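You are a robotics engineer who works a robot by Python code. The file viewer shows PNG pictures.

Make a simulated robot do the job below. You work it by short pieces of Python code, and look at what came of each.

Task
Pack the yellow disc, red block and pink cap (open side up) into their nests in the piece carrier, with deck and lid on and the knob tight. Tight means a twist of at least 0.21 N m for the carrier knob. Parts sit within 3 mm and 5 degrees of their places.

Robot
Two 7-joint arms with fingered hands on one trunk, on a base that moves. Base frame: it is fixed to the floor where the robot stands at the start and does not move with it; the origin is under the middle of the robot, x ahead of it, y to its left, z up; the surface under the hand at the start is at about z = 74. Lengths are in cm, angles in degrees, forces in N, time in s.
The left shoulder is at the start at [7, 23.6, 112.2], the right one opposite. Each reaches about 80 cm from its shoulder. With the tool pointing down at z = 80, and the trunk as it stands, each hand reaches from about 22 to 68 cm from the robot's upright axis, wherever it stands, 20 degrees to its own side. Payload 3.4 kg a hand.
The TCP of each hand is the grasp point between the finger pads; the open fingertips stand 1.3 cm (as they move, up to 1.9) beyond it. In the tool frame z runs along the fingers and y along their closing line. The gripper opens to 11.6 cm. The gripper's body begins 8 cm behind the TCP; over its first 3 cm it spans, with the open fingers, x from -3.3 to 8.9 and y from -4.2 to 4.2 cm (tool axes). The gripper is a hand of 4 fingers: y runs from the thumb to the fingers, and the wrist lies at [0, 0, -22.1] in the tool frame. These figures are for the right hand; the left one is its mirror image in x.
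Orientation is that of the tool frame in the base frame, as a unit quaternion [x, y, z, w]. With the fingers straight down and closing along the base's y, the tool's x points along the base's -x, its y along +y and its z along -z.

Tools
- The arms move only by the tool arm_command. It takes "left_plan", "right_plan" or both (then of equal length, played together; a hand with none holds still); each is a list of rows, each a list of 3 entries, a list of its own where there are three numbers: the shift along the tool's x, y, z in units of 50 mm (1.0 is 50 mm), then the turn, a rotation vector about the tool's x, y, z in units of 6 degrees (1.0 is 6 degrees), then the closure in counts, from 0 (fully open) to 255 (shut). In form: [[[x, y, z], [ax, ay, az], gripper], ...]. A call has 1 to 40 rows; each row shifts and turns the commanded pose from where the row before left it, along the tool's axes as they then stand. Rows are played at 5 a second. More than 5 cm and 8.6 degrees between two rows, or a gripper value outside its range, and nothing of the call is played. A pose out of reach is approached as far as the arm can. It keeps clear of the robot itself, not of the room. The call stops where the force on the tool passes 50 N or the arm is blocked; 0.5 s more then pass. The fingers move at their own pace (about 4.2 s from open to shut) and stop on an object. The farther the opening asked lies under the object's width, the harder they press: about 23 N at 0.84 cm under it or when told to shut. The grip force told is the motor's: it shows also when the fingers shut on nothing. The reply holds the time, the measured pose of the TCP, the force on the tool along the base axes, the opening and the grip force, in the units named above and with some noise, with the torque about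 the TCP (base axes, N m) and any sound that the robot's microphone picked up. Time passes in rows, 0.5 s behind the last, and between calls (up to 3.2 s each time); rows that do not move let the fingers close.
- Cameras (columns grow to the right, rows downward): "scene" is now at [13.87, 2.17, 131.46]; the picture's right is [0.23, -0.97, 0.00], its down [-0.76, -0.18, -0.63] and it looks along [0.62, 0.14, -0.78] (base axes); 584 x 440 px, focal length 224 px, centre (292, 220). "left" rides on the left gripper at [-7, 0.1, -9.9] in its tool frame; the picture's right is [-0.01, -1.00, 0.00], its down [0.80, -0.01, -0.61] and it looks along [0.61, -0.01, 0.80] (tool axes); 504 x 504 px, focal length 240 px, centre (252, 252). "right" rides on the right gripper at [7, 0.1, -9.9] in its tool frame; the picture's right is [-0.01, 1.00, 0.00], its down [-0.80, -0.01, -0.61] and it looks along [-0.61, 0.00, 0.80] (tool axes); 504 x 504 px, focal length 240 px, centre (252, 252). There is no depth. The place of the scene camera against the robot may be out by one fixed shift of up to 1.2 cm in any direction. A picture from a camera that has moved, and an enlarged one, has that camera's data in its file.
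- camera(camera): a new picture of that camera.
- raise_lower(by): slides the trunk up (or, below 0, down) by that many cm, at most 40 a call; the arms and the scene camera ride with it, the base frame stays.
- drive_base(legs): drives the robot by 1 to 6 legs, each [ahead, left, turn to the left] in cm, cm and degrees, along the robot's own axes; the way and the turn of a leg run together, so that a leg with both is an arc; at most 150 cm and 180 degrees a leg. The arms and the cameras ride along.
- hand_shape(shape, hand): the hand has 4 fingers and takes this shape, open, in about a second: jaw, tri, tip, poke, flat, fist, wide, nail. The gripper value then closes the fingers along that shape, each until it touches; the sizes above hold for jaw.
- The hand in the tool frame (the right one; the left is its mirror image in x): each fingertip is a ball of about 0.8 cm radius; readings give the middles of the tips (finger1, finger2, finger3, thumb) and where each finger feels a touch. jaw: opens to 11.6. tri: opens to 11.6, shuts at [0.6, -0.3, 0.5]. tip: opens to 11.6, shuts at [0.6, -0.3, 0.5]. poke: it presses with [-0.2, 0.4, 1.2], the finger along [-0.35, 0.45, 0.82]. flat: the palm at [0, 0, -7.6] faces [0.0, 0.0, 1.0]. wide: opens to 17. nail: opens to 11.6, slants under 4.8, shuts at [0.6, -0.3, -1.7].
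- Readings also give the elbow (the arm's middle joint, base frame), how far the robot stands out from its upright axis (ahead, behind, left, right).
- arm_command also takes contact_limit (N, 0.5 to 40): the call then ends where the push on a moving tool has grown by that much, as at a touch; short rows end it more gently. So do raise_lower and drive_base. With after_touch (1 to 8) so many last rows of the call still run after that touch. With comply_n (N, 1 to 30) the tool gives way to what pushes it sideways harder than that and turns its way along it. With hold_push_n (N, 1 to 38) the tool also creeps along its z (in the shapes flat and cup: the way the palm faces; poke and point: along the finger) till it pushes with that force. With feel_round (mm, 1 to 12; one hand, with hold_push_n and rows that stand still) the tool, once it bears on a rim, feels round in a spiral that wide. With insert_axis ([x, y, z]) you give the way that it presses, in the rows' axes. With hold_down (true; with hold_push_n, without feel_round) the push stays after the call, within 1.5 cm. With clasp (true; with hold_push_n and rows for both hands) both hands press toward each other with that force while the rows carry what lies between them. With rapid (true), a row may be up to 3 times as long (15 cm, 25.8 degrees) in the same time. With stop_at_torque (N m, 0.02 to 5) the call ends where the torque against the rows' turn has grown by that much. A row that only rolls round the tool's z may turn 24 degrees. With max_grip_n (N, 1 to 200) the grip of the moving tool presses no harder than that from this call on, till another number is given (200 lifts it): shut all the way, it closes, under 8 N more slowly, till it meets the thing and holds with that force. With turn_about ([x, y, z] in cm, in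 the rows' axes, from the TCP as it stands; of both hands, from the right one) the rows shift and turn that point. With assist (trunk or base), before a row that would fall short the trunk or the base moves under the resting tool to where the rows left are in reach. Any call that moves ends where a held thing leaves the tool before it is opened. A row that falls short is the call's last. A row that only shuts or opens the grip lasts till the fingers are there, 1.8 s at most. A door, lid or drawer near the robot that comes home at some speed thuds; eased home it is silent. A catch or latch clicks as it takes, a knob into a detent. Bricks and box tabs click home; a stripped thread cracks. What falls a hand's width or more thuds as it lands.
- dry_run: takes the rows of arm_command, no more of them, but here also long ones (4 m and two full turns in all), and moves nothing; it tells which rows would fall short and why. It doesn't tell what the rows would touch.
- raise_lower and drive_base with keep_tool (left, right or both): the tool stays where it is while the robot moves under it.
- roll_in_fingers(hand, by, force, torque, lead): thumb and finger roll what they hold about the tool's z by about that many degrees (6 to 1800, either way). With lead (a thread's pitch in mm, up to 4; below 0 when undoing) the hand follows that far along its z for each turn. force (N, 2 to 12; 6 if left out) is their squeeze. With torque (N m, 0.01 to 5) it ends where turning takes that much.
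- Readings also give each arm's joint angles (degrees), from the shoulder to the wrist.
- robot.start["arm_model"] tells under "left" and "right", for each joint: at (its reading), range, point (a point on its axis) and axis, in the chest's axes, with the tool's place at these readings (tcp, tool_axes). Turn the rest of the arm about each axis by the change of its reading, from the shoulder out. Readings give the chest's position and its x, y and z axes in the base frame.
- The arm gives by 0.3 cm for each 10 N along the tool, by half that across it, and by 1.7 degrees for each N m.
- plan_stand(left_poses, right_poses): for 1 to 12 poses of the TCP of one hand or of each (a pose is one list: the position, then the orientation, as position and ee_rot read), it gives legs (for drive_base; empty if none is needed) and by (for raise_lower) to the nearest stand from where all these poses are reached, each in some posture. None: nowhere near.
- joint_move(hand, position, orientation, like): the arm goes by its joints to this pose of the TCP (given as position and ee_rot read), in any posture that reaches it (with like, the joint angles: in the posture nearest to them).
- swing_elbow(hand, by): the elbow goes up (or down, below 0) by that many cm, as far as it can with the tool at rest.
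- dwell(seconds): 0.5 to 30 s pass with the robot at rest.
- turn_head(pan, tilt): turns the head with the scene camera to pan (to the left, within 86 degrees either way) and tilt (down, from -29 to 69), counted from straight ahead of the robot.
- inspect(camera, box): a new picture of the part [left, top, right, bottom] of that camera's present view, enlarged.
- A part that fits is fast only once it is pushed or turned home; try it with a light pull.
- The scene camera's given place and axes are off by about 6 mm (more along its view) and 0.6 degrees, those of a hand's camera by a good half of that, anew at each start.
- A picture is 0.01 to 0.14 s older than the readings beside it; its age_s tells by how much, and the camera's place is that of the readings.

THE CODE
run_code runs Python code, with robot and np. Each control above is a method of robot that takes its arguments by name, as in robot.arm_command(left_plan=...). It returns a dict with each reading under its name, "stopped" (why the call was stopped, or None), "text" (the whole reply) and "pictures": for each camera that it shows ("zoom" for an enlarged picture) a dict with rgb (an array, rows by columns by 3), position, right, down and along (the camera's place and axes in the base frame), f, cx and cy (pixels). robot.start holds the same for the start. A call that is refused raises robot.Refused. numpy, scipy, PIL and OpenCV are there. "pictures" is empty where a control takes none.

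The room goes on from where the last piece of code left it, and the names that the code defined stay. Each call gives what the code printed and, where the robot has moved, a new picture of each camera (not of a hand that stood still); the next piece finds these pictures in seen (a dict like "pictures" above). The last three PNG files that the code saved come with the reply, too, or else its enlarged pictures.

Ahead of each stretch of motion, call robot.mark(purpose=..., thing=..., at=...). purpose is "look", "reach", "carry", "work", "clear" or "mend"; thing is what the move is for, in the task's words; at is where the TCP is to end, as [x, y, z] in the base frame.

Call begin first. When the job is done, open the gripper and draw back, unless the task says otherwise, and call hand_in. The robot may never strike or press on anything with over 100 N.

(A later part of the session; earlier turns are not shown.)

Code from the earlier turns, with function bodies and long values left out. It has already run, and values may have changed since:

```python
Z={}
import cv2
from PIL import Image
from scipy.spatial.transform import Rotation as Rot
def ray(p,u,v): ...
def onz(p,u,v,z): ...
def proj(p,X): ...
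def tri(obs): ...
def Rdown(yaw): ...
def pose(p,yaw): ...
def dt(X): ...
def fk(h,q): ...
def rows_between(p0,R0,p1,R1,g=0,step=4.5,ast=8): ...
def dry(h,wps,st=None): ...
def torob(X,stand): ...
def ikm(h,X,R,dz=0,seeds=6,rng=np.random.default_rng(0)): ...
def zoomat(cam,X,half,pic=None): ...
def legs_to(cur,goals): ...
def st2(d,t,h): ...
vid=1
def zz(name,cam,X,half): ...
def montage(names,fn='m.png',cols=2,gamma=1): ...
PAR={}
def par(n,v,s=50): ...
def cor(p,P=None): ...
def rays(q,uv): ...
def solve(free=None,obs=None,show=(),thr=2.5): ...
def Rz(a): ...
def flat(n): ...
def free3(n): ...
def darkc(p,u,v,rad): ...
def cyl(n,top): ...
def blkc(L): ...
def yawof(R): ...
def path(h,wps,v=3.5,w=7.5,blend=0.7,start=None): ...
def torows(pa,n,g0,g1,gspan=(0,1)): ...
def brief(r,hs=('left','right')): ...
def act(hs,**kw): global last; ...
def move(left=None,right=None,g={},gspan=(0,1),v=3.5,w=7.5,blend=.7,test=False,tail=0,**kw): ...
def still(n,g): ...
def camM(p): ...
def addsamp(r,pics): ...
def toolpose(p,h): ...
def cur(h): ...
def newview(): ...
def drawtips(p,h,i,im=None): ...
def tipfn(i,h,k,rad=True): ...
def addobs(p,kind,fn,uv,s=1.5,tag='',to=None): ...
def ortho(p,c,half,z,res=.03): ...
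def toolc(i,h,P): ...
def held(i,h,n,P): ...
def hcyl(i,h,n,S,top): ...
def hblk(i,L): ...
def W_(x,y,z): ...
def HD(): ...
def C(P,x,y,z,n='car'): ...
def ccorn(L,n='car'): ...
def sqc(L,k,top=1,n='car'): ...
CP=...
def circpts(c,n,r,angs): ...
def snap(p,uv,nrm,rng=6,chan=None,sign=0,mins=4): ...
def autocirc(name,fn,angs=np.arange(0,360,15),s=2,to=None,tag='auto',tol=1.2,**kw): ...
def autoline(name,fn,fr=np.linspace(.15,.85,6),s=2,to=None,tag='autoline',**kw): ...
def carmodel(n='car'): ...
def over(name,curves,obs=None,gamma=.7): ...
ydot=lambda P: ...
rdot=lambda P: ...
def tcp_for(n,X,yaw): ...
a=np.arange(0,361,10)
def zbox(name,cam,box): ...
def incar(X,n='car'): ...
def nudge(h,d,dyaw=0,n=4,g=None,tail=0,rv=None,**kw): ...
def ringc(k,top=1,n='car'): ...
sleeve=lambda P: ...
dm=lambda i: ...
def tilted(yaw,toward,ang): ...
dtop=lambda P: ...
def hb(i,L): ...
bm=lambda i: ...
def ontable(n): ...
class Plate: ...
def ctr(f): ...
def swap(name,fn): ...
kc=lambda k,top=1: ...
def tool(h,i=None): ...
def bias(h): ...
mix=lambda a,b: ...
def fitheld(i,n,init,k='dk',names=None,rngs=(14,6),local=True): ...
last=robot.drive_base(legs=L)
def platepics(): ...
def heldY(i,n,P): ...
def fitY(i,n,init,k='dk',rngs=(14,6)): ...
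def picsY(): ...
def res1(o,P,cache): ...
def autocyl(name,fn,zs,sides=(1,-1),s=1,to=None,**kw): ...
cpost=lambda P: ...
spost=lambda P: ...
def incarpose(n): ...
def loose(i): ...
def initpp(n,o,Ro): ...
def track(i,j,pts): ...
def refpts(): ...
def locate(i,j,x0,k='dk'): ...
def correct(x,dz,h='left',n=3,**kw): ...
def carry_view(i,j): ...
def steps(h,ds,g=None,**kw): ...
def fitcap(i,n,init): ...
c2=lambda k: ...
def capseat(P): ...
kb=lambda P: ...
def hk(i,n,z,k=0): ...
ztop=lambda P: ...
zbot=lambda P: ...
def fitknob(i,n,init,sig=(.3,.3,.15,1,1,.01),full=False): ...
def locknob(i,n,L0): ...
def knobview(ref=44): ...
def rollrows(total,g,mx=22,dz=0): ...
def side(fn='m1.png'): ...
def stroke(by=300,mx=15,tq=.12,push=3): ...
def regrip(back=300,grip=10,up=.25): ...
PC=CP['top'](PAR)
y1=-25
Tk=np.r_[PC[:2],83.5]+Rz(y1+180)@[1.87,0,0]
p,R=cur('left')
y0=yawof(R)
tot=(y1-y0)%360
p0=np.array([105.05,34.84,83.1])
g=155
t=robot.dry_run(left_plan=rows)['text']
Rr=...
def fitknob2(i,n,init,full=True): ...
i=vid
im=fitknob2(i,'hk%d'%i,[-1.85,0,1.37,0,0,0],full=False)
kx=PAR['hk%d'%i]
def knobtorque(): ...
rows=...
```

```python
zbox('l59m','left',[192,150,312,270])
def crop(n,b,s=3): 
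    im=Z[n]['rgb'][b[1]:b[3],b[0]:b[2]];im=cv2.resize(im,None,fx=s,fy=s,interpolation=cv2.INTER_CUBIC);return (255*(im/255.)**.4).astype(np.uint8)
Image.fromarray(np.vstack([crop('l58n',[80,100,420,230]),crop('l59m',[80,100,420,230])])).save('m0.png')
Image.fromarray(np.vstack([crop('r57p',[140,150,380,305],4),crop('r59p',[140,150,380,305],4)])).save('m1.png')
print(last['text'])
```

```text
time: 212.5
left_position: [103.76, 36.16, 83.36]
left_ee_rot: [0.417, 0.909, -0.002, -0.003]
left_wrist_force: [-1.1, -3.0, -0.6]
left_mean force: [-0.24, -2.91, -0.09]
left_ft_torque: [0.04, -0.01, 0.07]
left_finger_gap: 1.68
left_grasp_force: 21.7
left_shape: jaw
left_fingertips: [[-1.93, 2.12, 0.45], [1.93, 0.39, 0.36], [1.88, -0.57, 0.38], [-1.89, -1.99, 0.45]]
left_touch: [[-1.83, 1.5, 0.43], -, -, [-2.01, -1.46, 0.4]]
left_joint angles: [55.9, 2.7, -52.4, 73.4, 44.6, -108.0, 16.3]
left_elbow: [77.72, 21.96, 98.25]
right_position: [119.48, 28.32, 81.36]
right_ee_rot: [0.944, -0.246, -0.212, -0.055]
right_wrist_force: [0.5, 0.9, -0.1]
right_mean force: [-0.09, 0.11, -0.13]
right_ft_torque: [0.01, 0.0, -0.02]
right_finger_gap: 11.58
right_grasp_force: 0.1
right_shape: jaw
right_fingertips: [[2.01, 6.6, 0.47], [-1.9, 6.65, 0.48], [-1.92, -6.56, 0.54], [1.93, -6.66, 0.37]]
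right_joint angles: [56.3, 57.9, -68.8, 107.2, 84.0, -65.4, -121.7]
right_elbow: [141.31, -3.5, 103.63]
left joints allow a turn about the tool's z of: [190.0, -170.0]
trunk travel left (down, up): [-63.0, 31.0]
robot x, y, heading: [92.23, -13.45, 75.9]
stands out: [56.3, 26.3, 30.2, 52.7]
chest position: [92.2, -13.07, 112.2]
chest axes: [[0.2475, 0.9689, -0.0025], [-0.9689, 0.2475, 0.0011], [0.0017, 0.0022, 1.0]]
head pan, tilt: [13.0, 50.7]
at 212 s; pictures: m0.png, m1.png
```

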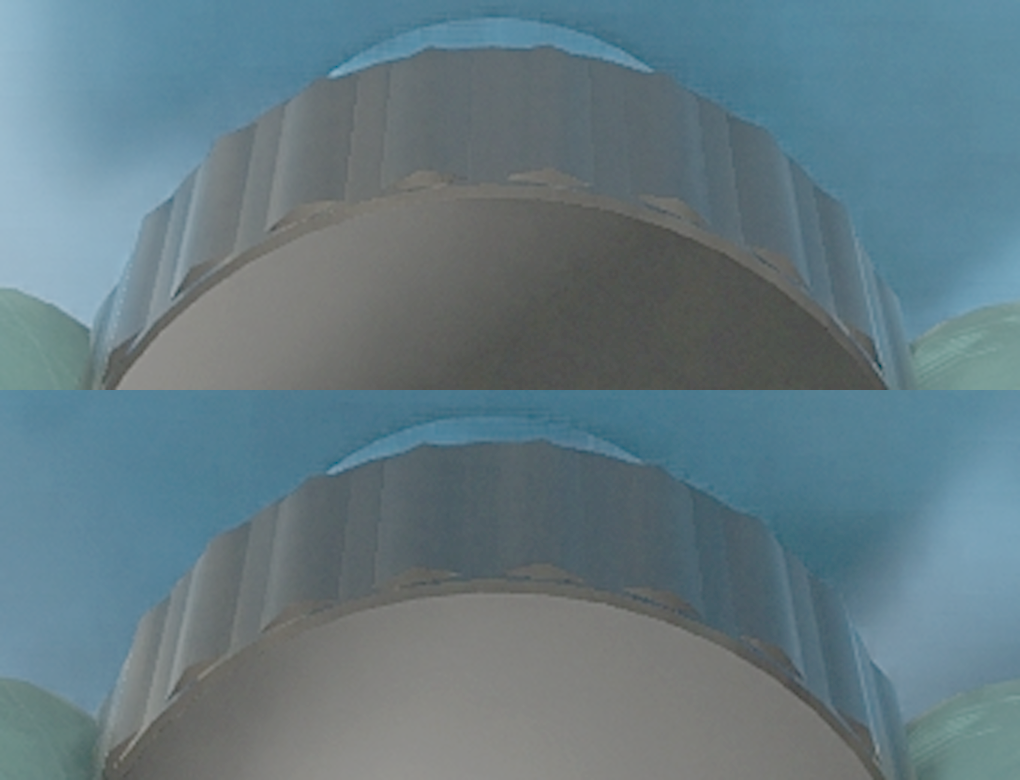

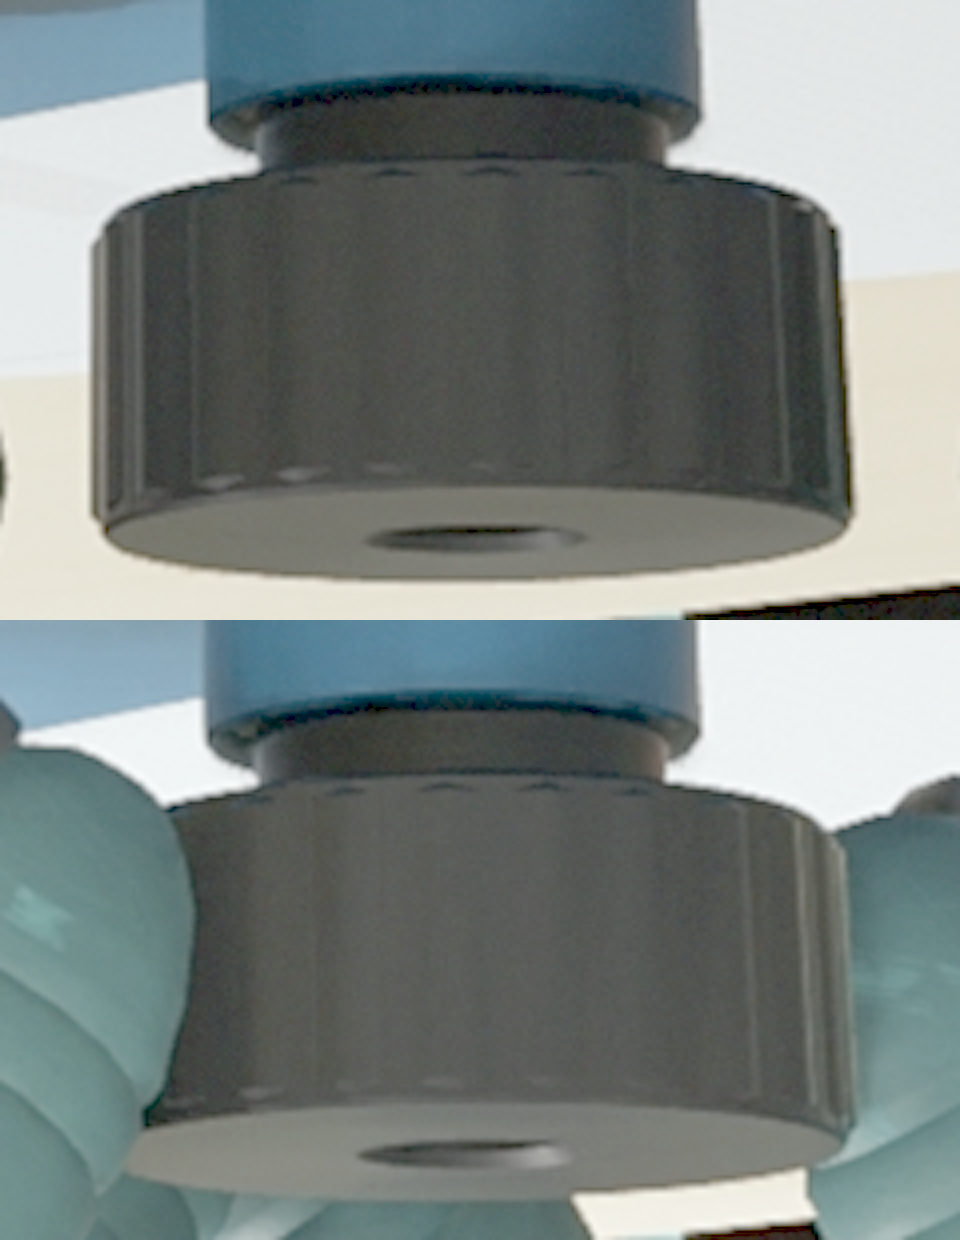

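```python
def knobtorque():
    R=Rot.from_quat(last['left_ee_rot']);r=-R.apply([kx[0],kx[1],0])/100;F=np.array(last.get('left_mean force',last['left_wrist_force']))
    t=last['left_ft_torque'][2]+np.cross(r,F)[2];print('torque about knob axis',round(t,3));return t
strips=[crop('l59m',[80,100,420,230])];tq=.11
for k in range(3):
    rows=[[[0,0,0],[0,0,.8],255]]*6+still(2,255)
    act(['left'],left_plan=rows,stop_at_torque=float(max(.08,.32-tq)),turn_about=[float(kx[0]),float(kx[1]),0]);tq=knobtorque();side()
    zbox('l%dm'%vid,'left',[192,150,312,270]);strips.append(crop('l%dm'%vid,[80,100,420,230]))
    carry_view(vid,46);n_=len(track(vid,46,refpts()));print('carrier marks in place',n_)
    if last['stopped'] or tq>.27 or n_<4: break
Image.fromarray(np.vstack(strips)).save('m0.png')
```

```text
t 214.9 stopped stopped in row 6 (left hand): the torque grew by the amount asked; the commanded pose is now the measured one chest [92.19, -13.01, 112.2]
left [104.48, 36.71, 83.44] yaw -74.63 z [-0.003, 0.002, -1.0] F [-0.3, 0.4, -0.3] T [0.06, 0.01, 0.21] gap 1.68 grip 21.7 
  tips [[-1.93, 2.12, 0.45], [1.93, 0.39, 0.36], [1.88, -0.57, 0.38], [-1.89, -1.99, 0.45]] q [59.0, 2.8, -55.9, 70.8, 48.3, -105.5, -7.8]
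  > left_touch: [[-1.93, 1.6, 0.44], -, -, [-1.89, -1.46, 0.39]]
  > left joints allow a turn about the tool's z of: [170.0, -200.0]
  > stopped in row 6 (left hand): the torque grew by the amount asked; the commanded pose is now the measured one
torque about knob axis 0.213
60
carrier marks in place 5
at 215 s; pictures: scene, left, m1.png, m0.png
```

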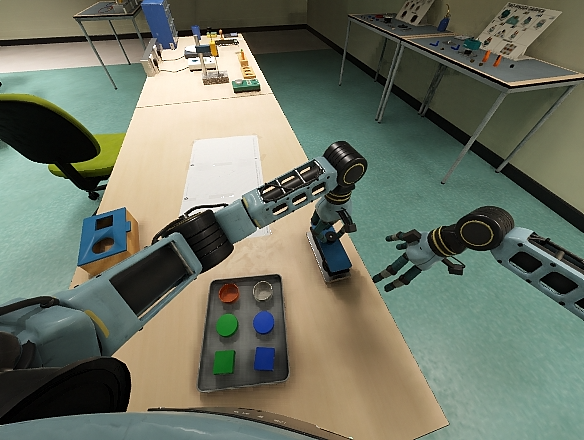

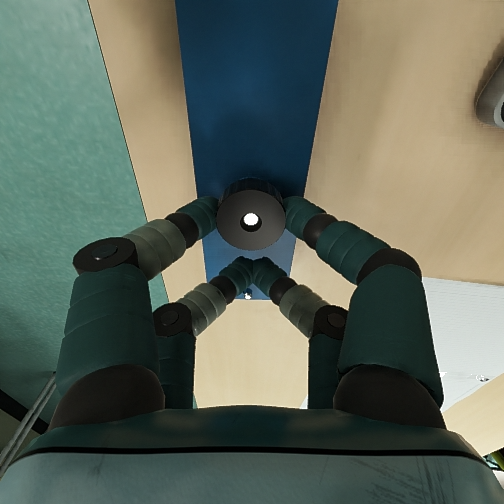

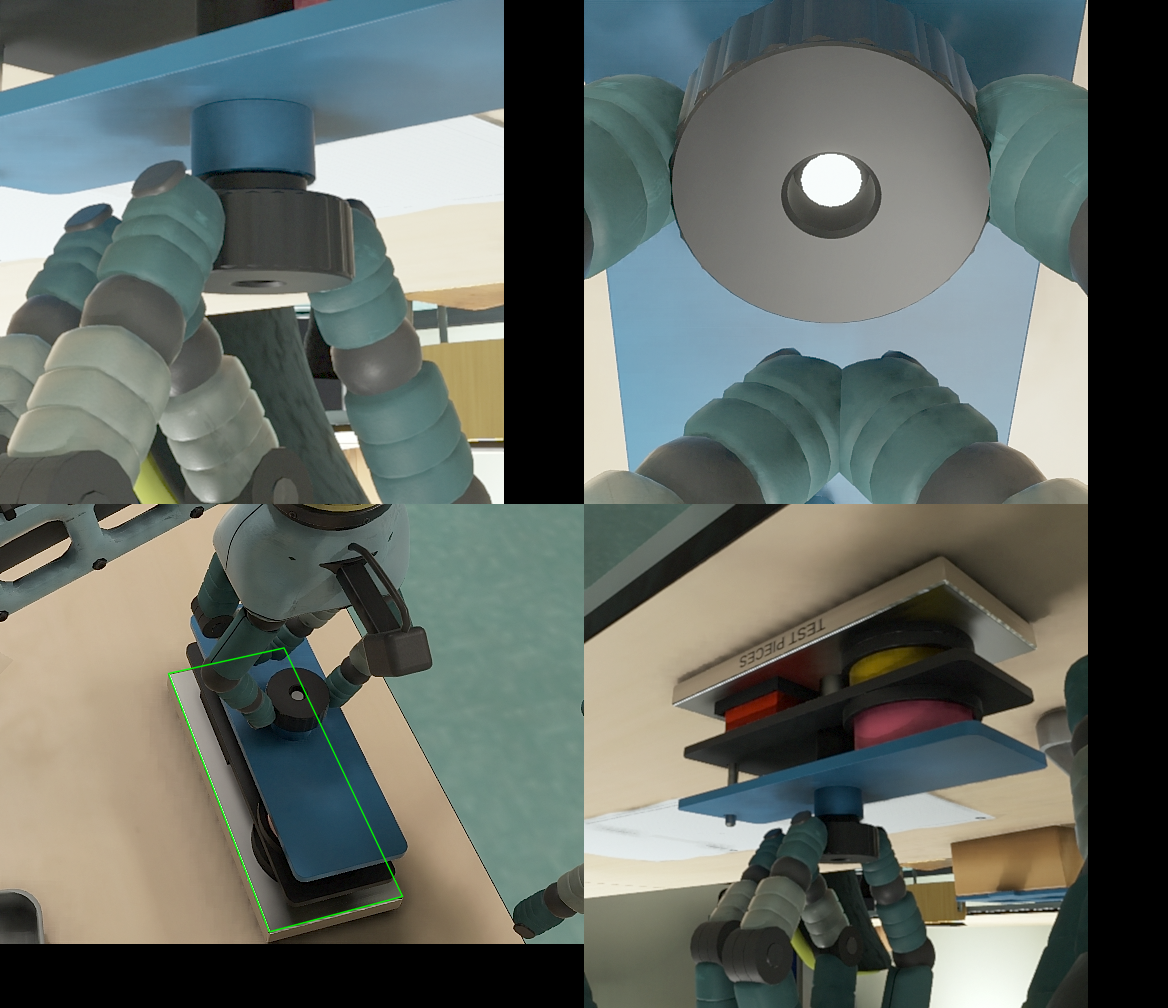

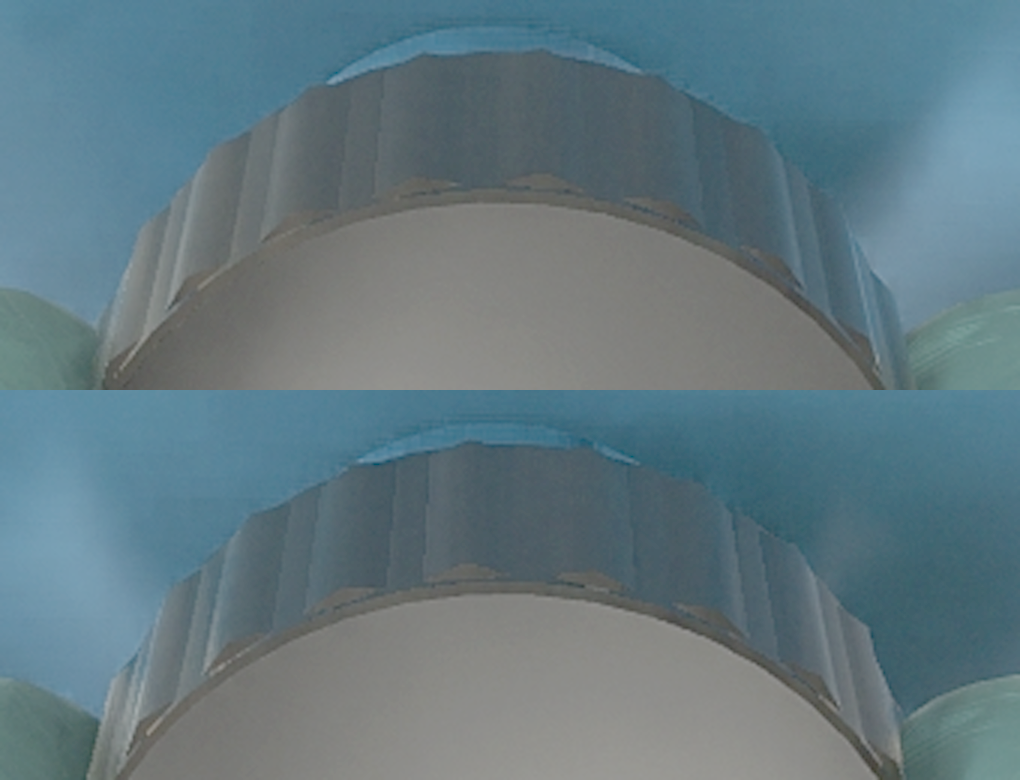

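```python
rows=[[[0,0,0],[0,0,.3],255]]*5
act(['left'],left_plan=rows,stop_at_torque=.2,turn_about=[float(kx[0]),float(kx[1]),0],max_grip_n=200);tq=knobtorque();side()
zbox('l%dm'%vid,'left',[192,150,312,270]);strips.append(crop('l%dm'%vid,[80,100,420,230]))
Image.fromarray(np.vstack(strips[-2:])).save('m0.png')
Image.fromarray(np.vstack([crop('r60p',[140,150,380,305],4),crop('r61p',[140,150,380,305],4)])).save('m2.png')
```

```text
t 216.9 stopped None chest [92.22, -13.0, 112.2]
left [104.75, 36.68, 83.24] yaw -83.11 z [-0.007, 0.004, -1.0] F [0.1, 0.7, 0.5] T [0.0, 0.0, 0.33] gap 1.69 grip 22.8 
  tips [[-1.93, 2.12, 0.45], [1.93, 0.39, 0.36], [1.88, -0.57, 0.38], [-2.03, -1.93, 0.35]] q [59.9, 2.6, -57.2, 70.0, 49.4, -104.8, -15.9]
  > left_touch: [[-1.84, 1.61, 0.41], -, -, [-1.95, -1.46, 0.4]]
  > left joints allow a turn about the tool's z of: [160.0, -200.0]
torque about knob axis 0.327
61
at 217 s; pictures: scene, left, m1.png, m0.png, m2.png
```

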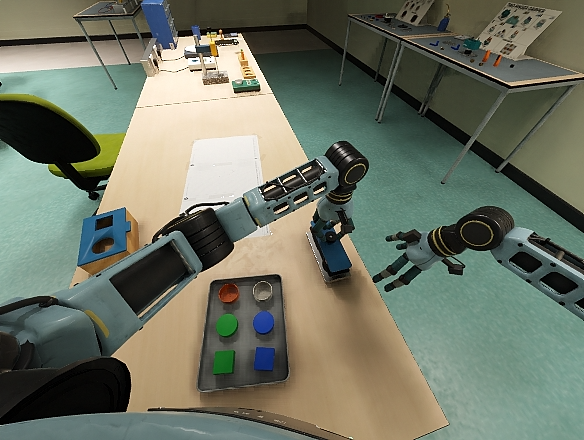

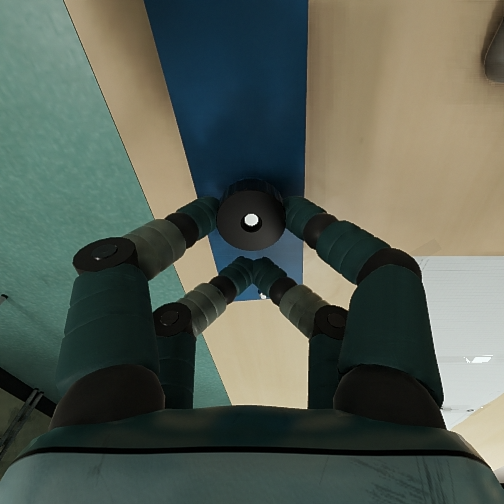

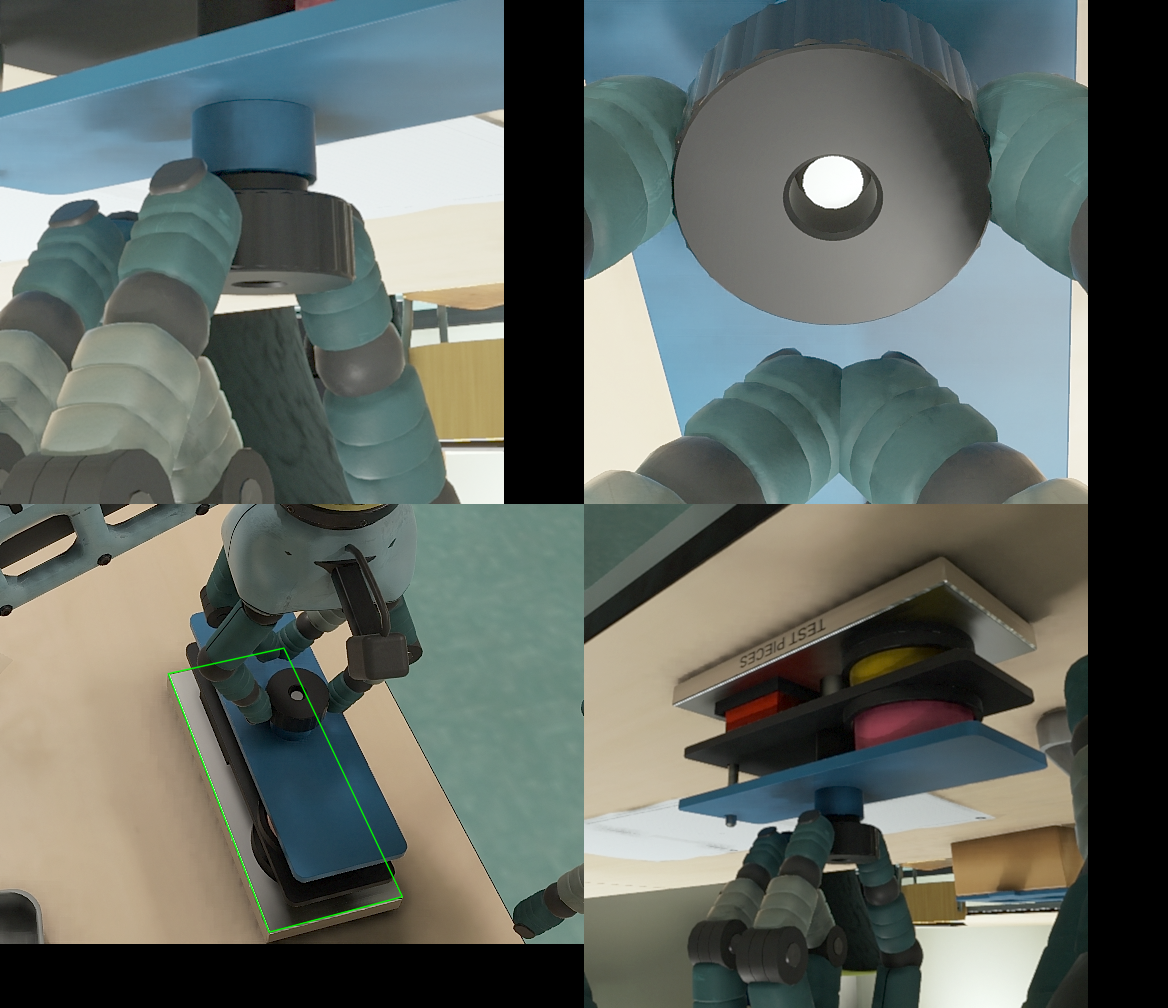

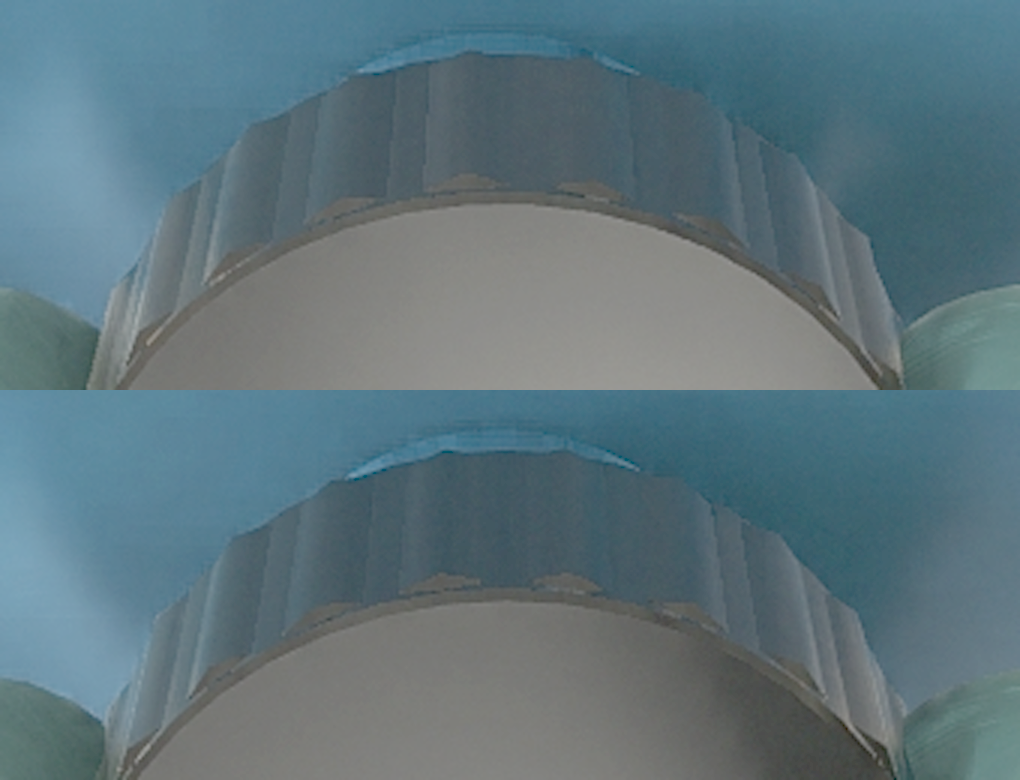

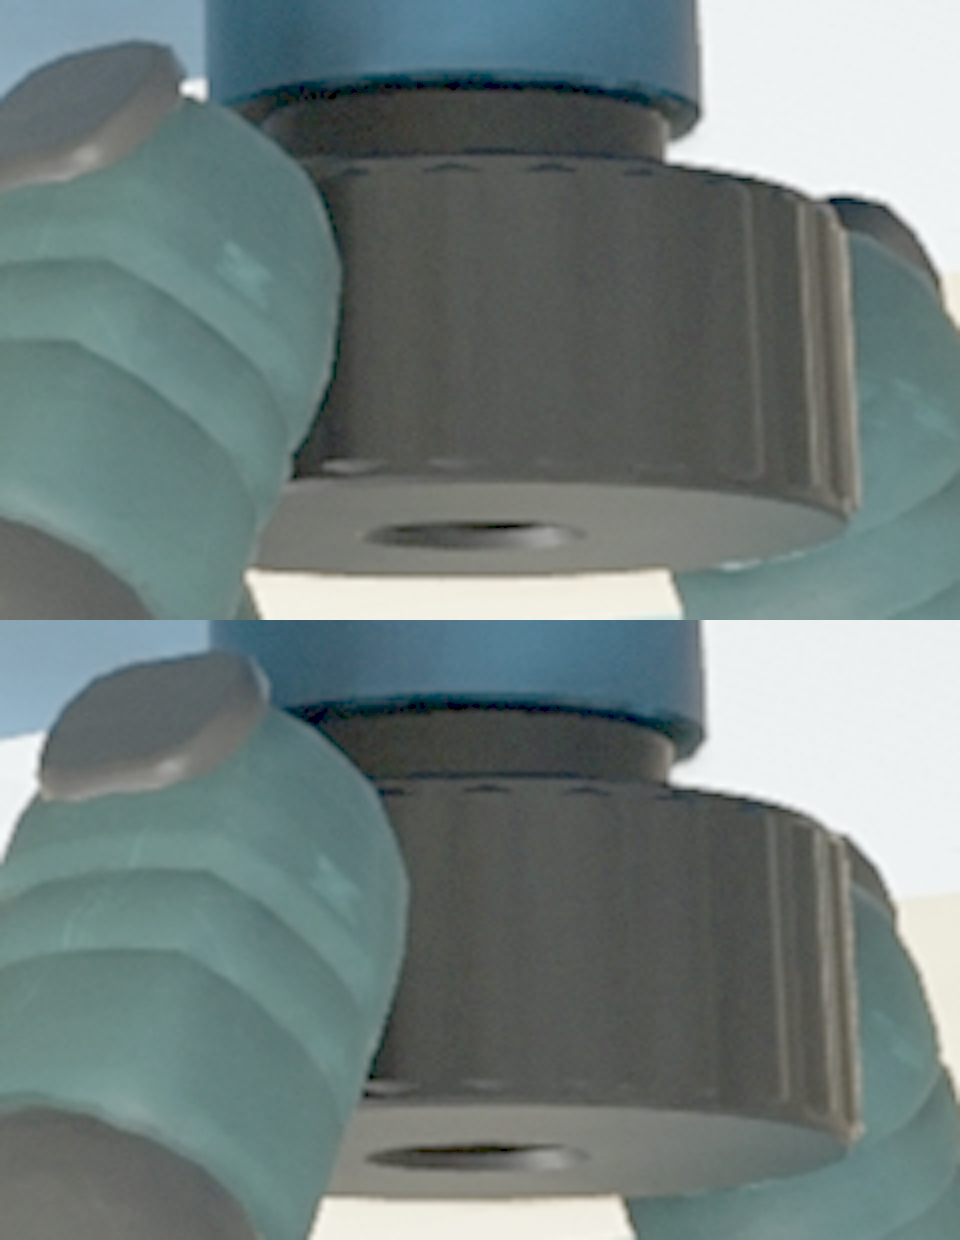

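```python
pl,Rl=cur('left');home=W_(42,20,90)
robot.mark(purpose='clear',thing='knob',at=home.round(1).tolist())
act(['left'],left_plan=still(1,140))
move(left=[(pl+[0,0,4],Rl),(home,Rl)],g=dict(left=0),v=2.8,blend=.5)
newview();i=vid;zz('s%dk'%i,'scene',C(PAR,0,0,4),56);zz('r%dk'%i,'right',C(PAR,0,0,4),105);zz('r%dp'%i,'right',PC,42);zz('r%df'%i,'right',C(PAR,0,0,4),84)
Dp,L=locate(i,41,[0,0,4.97,0,0,0],k='ld')
zz('s%dt'%i,'scene',[86,14,75],90)
montage([over(n%i,[],gamma=.6) for n in ['s%dk','r%df','r%dp','s%dt']],'m1.png')
Image.fromarray(np.vstack([crop('r61p',[140,150,380,305],4),crop('r%dp'%i,[140,150,380,305],4)])).save('m2.png')
```

```text
t 218.1 stopped None chest [92.21, -13.02, 112.2]
left [104.71, 36.71, 83.44] yaw -83.68 z [-0.009, 0.002, -1.0] F [-0.1, -0.1, -0.1] T [0.0, -0.01, -0.01] gap 5.18 grip 0.2 
  tips [[-1.93, 3.55, 0.47], [1.93, 3.32, 0.51], [1.9, -3.36, 0.51], [-1.81, -3.41, 0.37]] q [60.1, 2.5, -57.2, 69.7, 49.5, -104.8, -16.6]
  > left_mean force: [0.0, 0.08, -0.64]
  > right_mean force: [0.16, -0.13, 0.07]
  > left joints allow a turn about the tool's z of: [160.0, -200.0]
t 221.5 stopped None chest [92.12, -13.11, 112.28]
left [82.94, 32.41, 89.64] yaw -83.19 z [-0.006, 0.002, -1.0] F [-0.2, 0.2, -0.6] T [-0.01, 0.01, -0.01] gap 11.57 grip 0.0 
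  tips [[-1.95, 6.62, 0.35], [1.93, 6.58, 0.39], [1.88, -6.56, 0.35], [-1.79, -6.59, 0.44]] q [66.6, 54.1, -64.2, 117.6, 80.5, -102.1, -9.5]
  > left joints allow a turn about the tool's z of: [160.0, -180.0]
tracked 5
rms 0.34 bad []
rms 0.43 bad []
rms 0.28 bad []
pp62 [-0.07 -0.04  5.01 -0.11 -0.13 -0.14] +- [0.03 0.03 0.03 0.39 0.16 0.18]
at 222 s; pictures: scene, left, m1.png, m2.png
```

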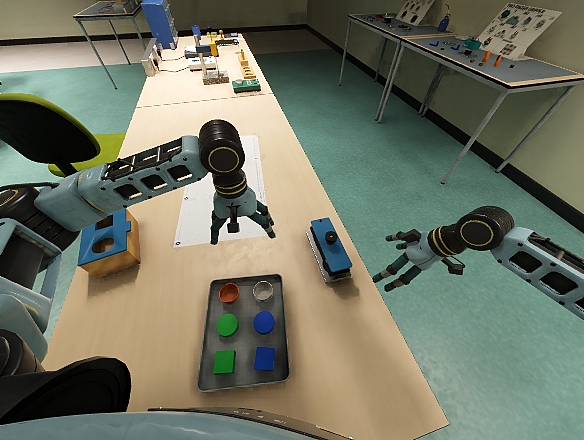

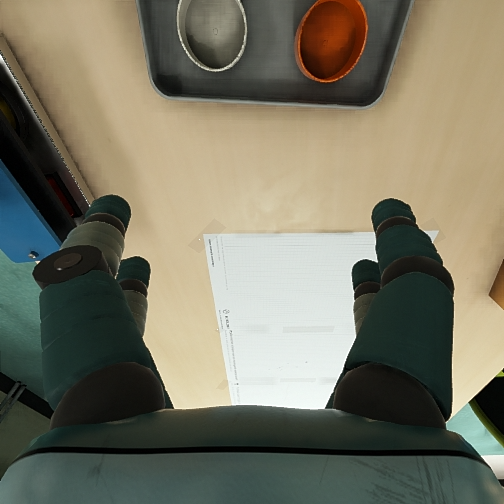

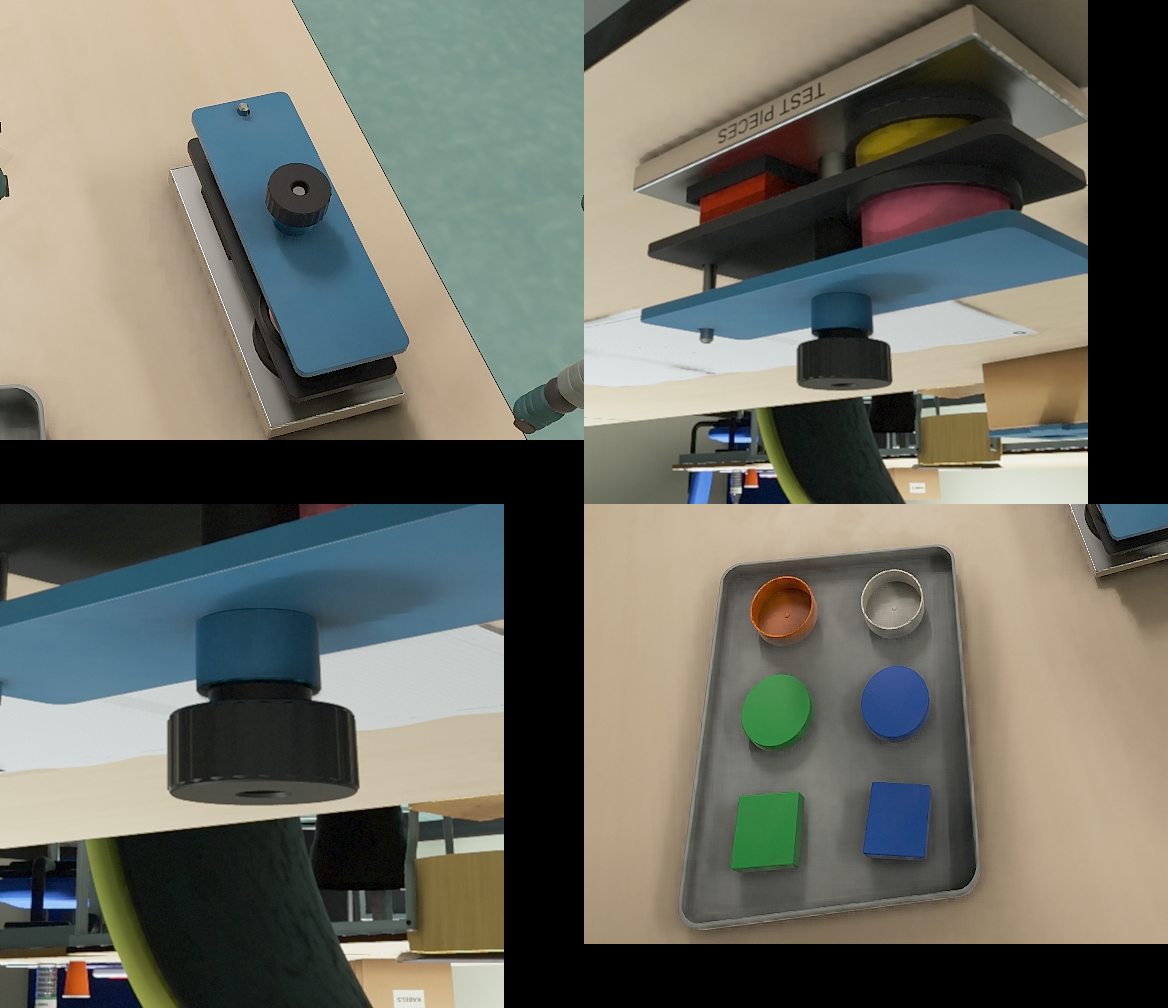

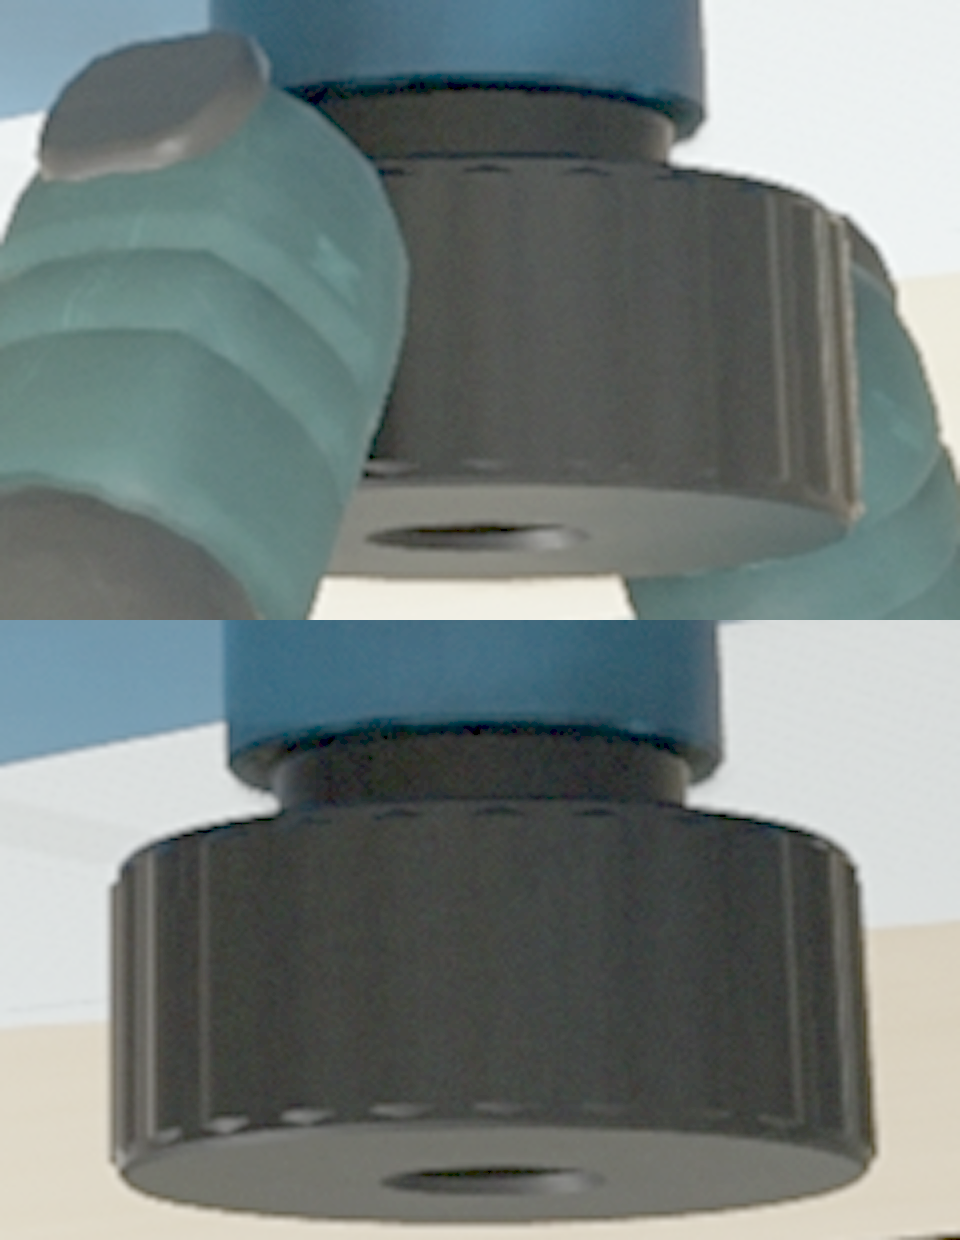

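```python
pr,Rr=cur('right');hr=W_(42,-25,88)
robot.mark(purpose='clear',thing='piece carrier',at=hr.round(1).tolist())
move(right=[(hr,Rr)],v=2.5)
```

```text
t 223.5 stopped None chest [92.15, -13.15, 112.28]
right [126.72, 21.27, 87.8] yaw 150.69 z [-0.373, 0.21, -0.904] F [0.7, 0.1, -0.2] T [-0.02, 0.0, -0.01] gap 11.58 grip 0.0 
  tips [[2.01, 6.6, 0.47], [-1.9, 6.65, 0.48], [-1.92, -6.56, 0.54], [1.93, -6.66, 0.37]] q [55.8, 80.5, -61.4, 118.9, 99.0, -68.2, -131.3]
  > right joints allow a turn about the tool's z of: [300.0, -40.0]
at 223 s; pictures: scene, right
```

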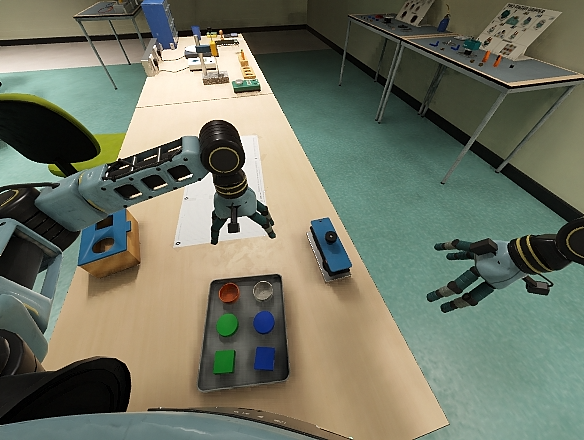

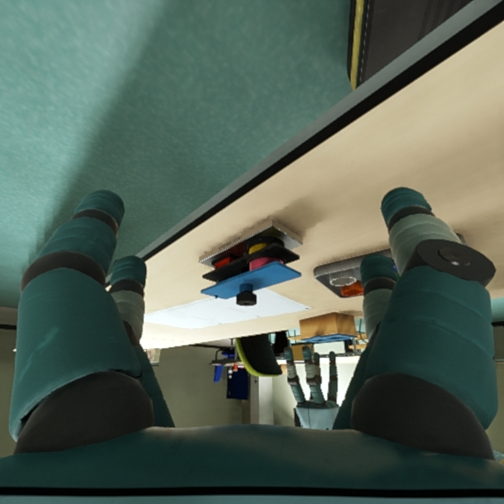

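Request:
hand_in()

```text
Handed in.
```

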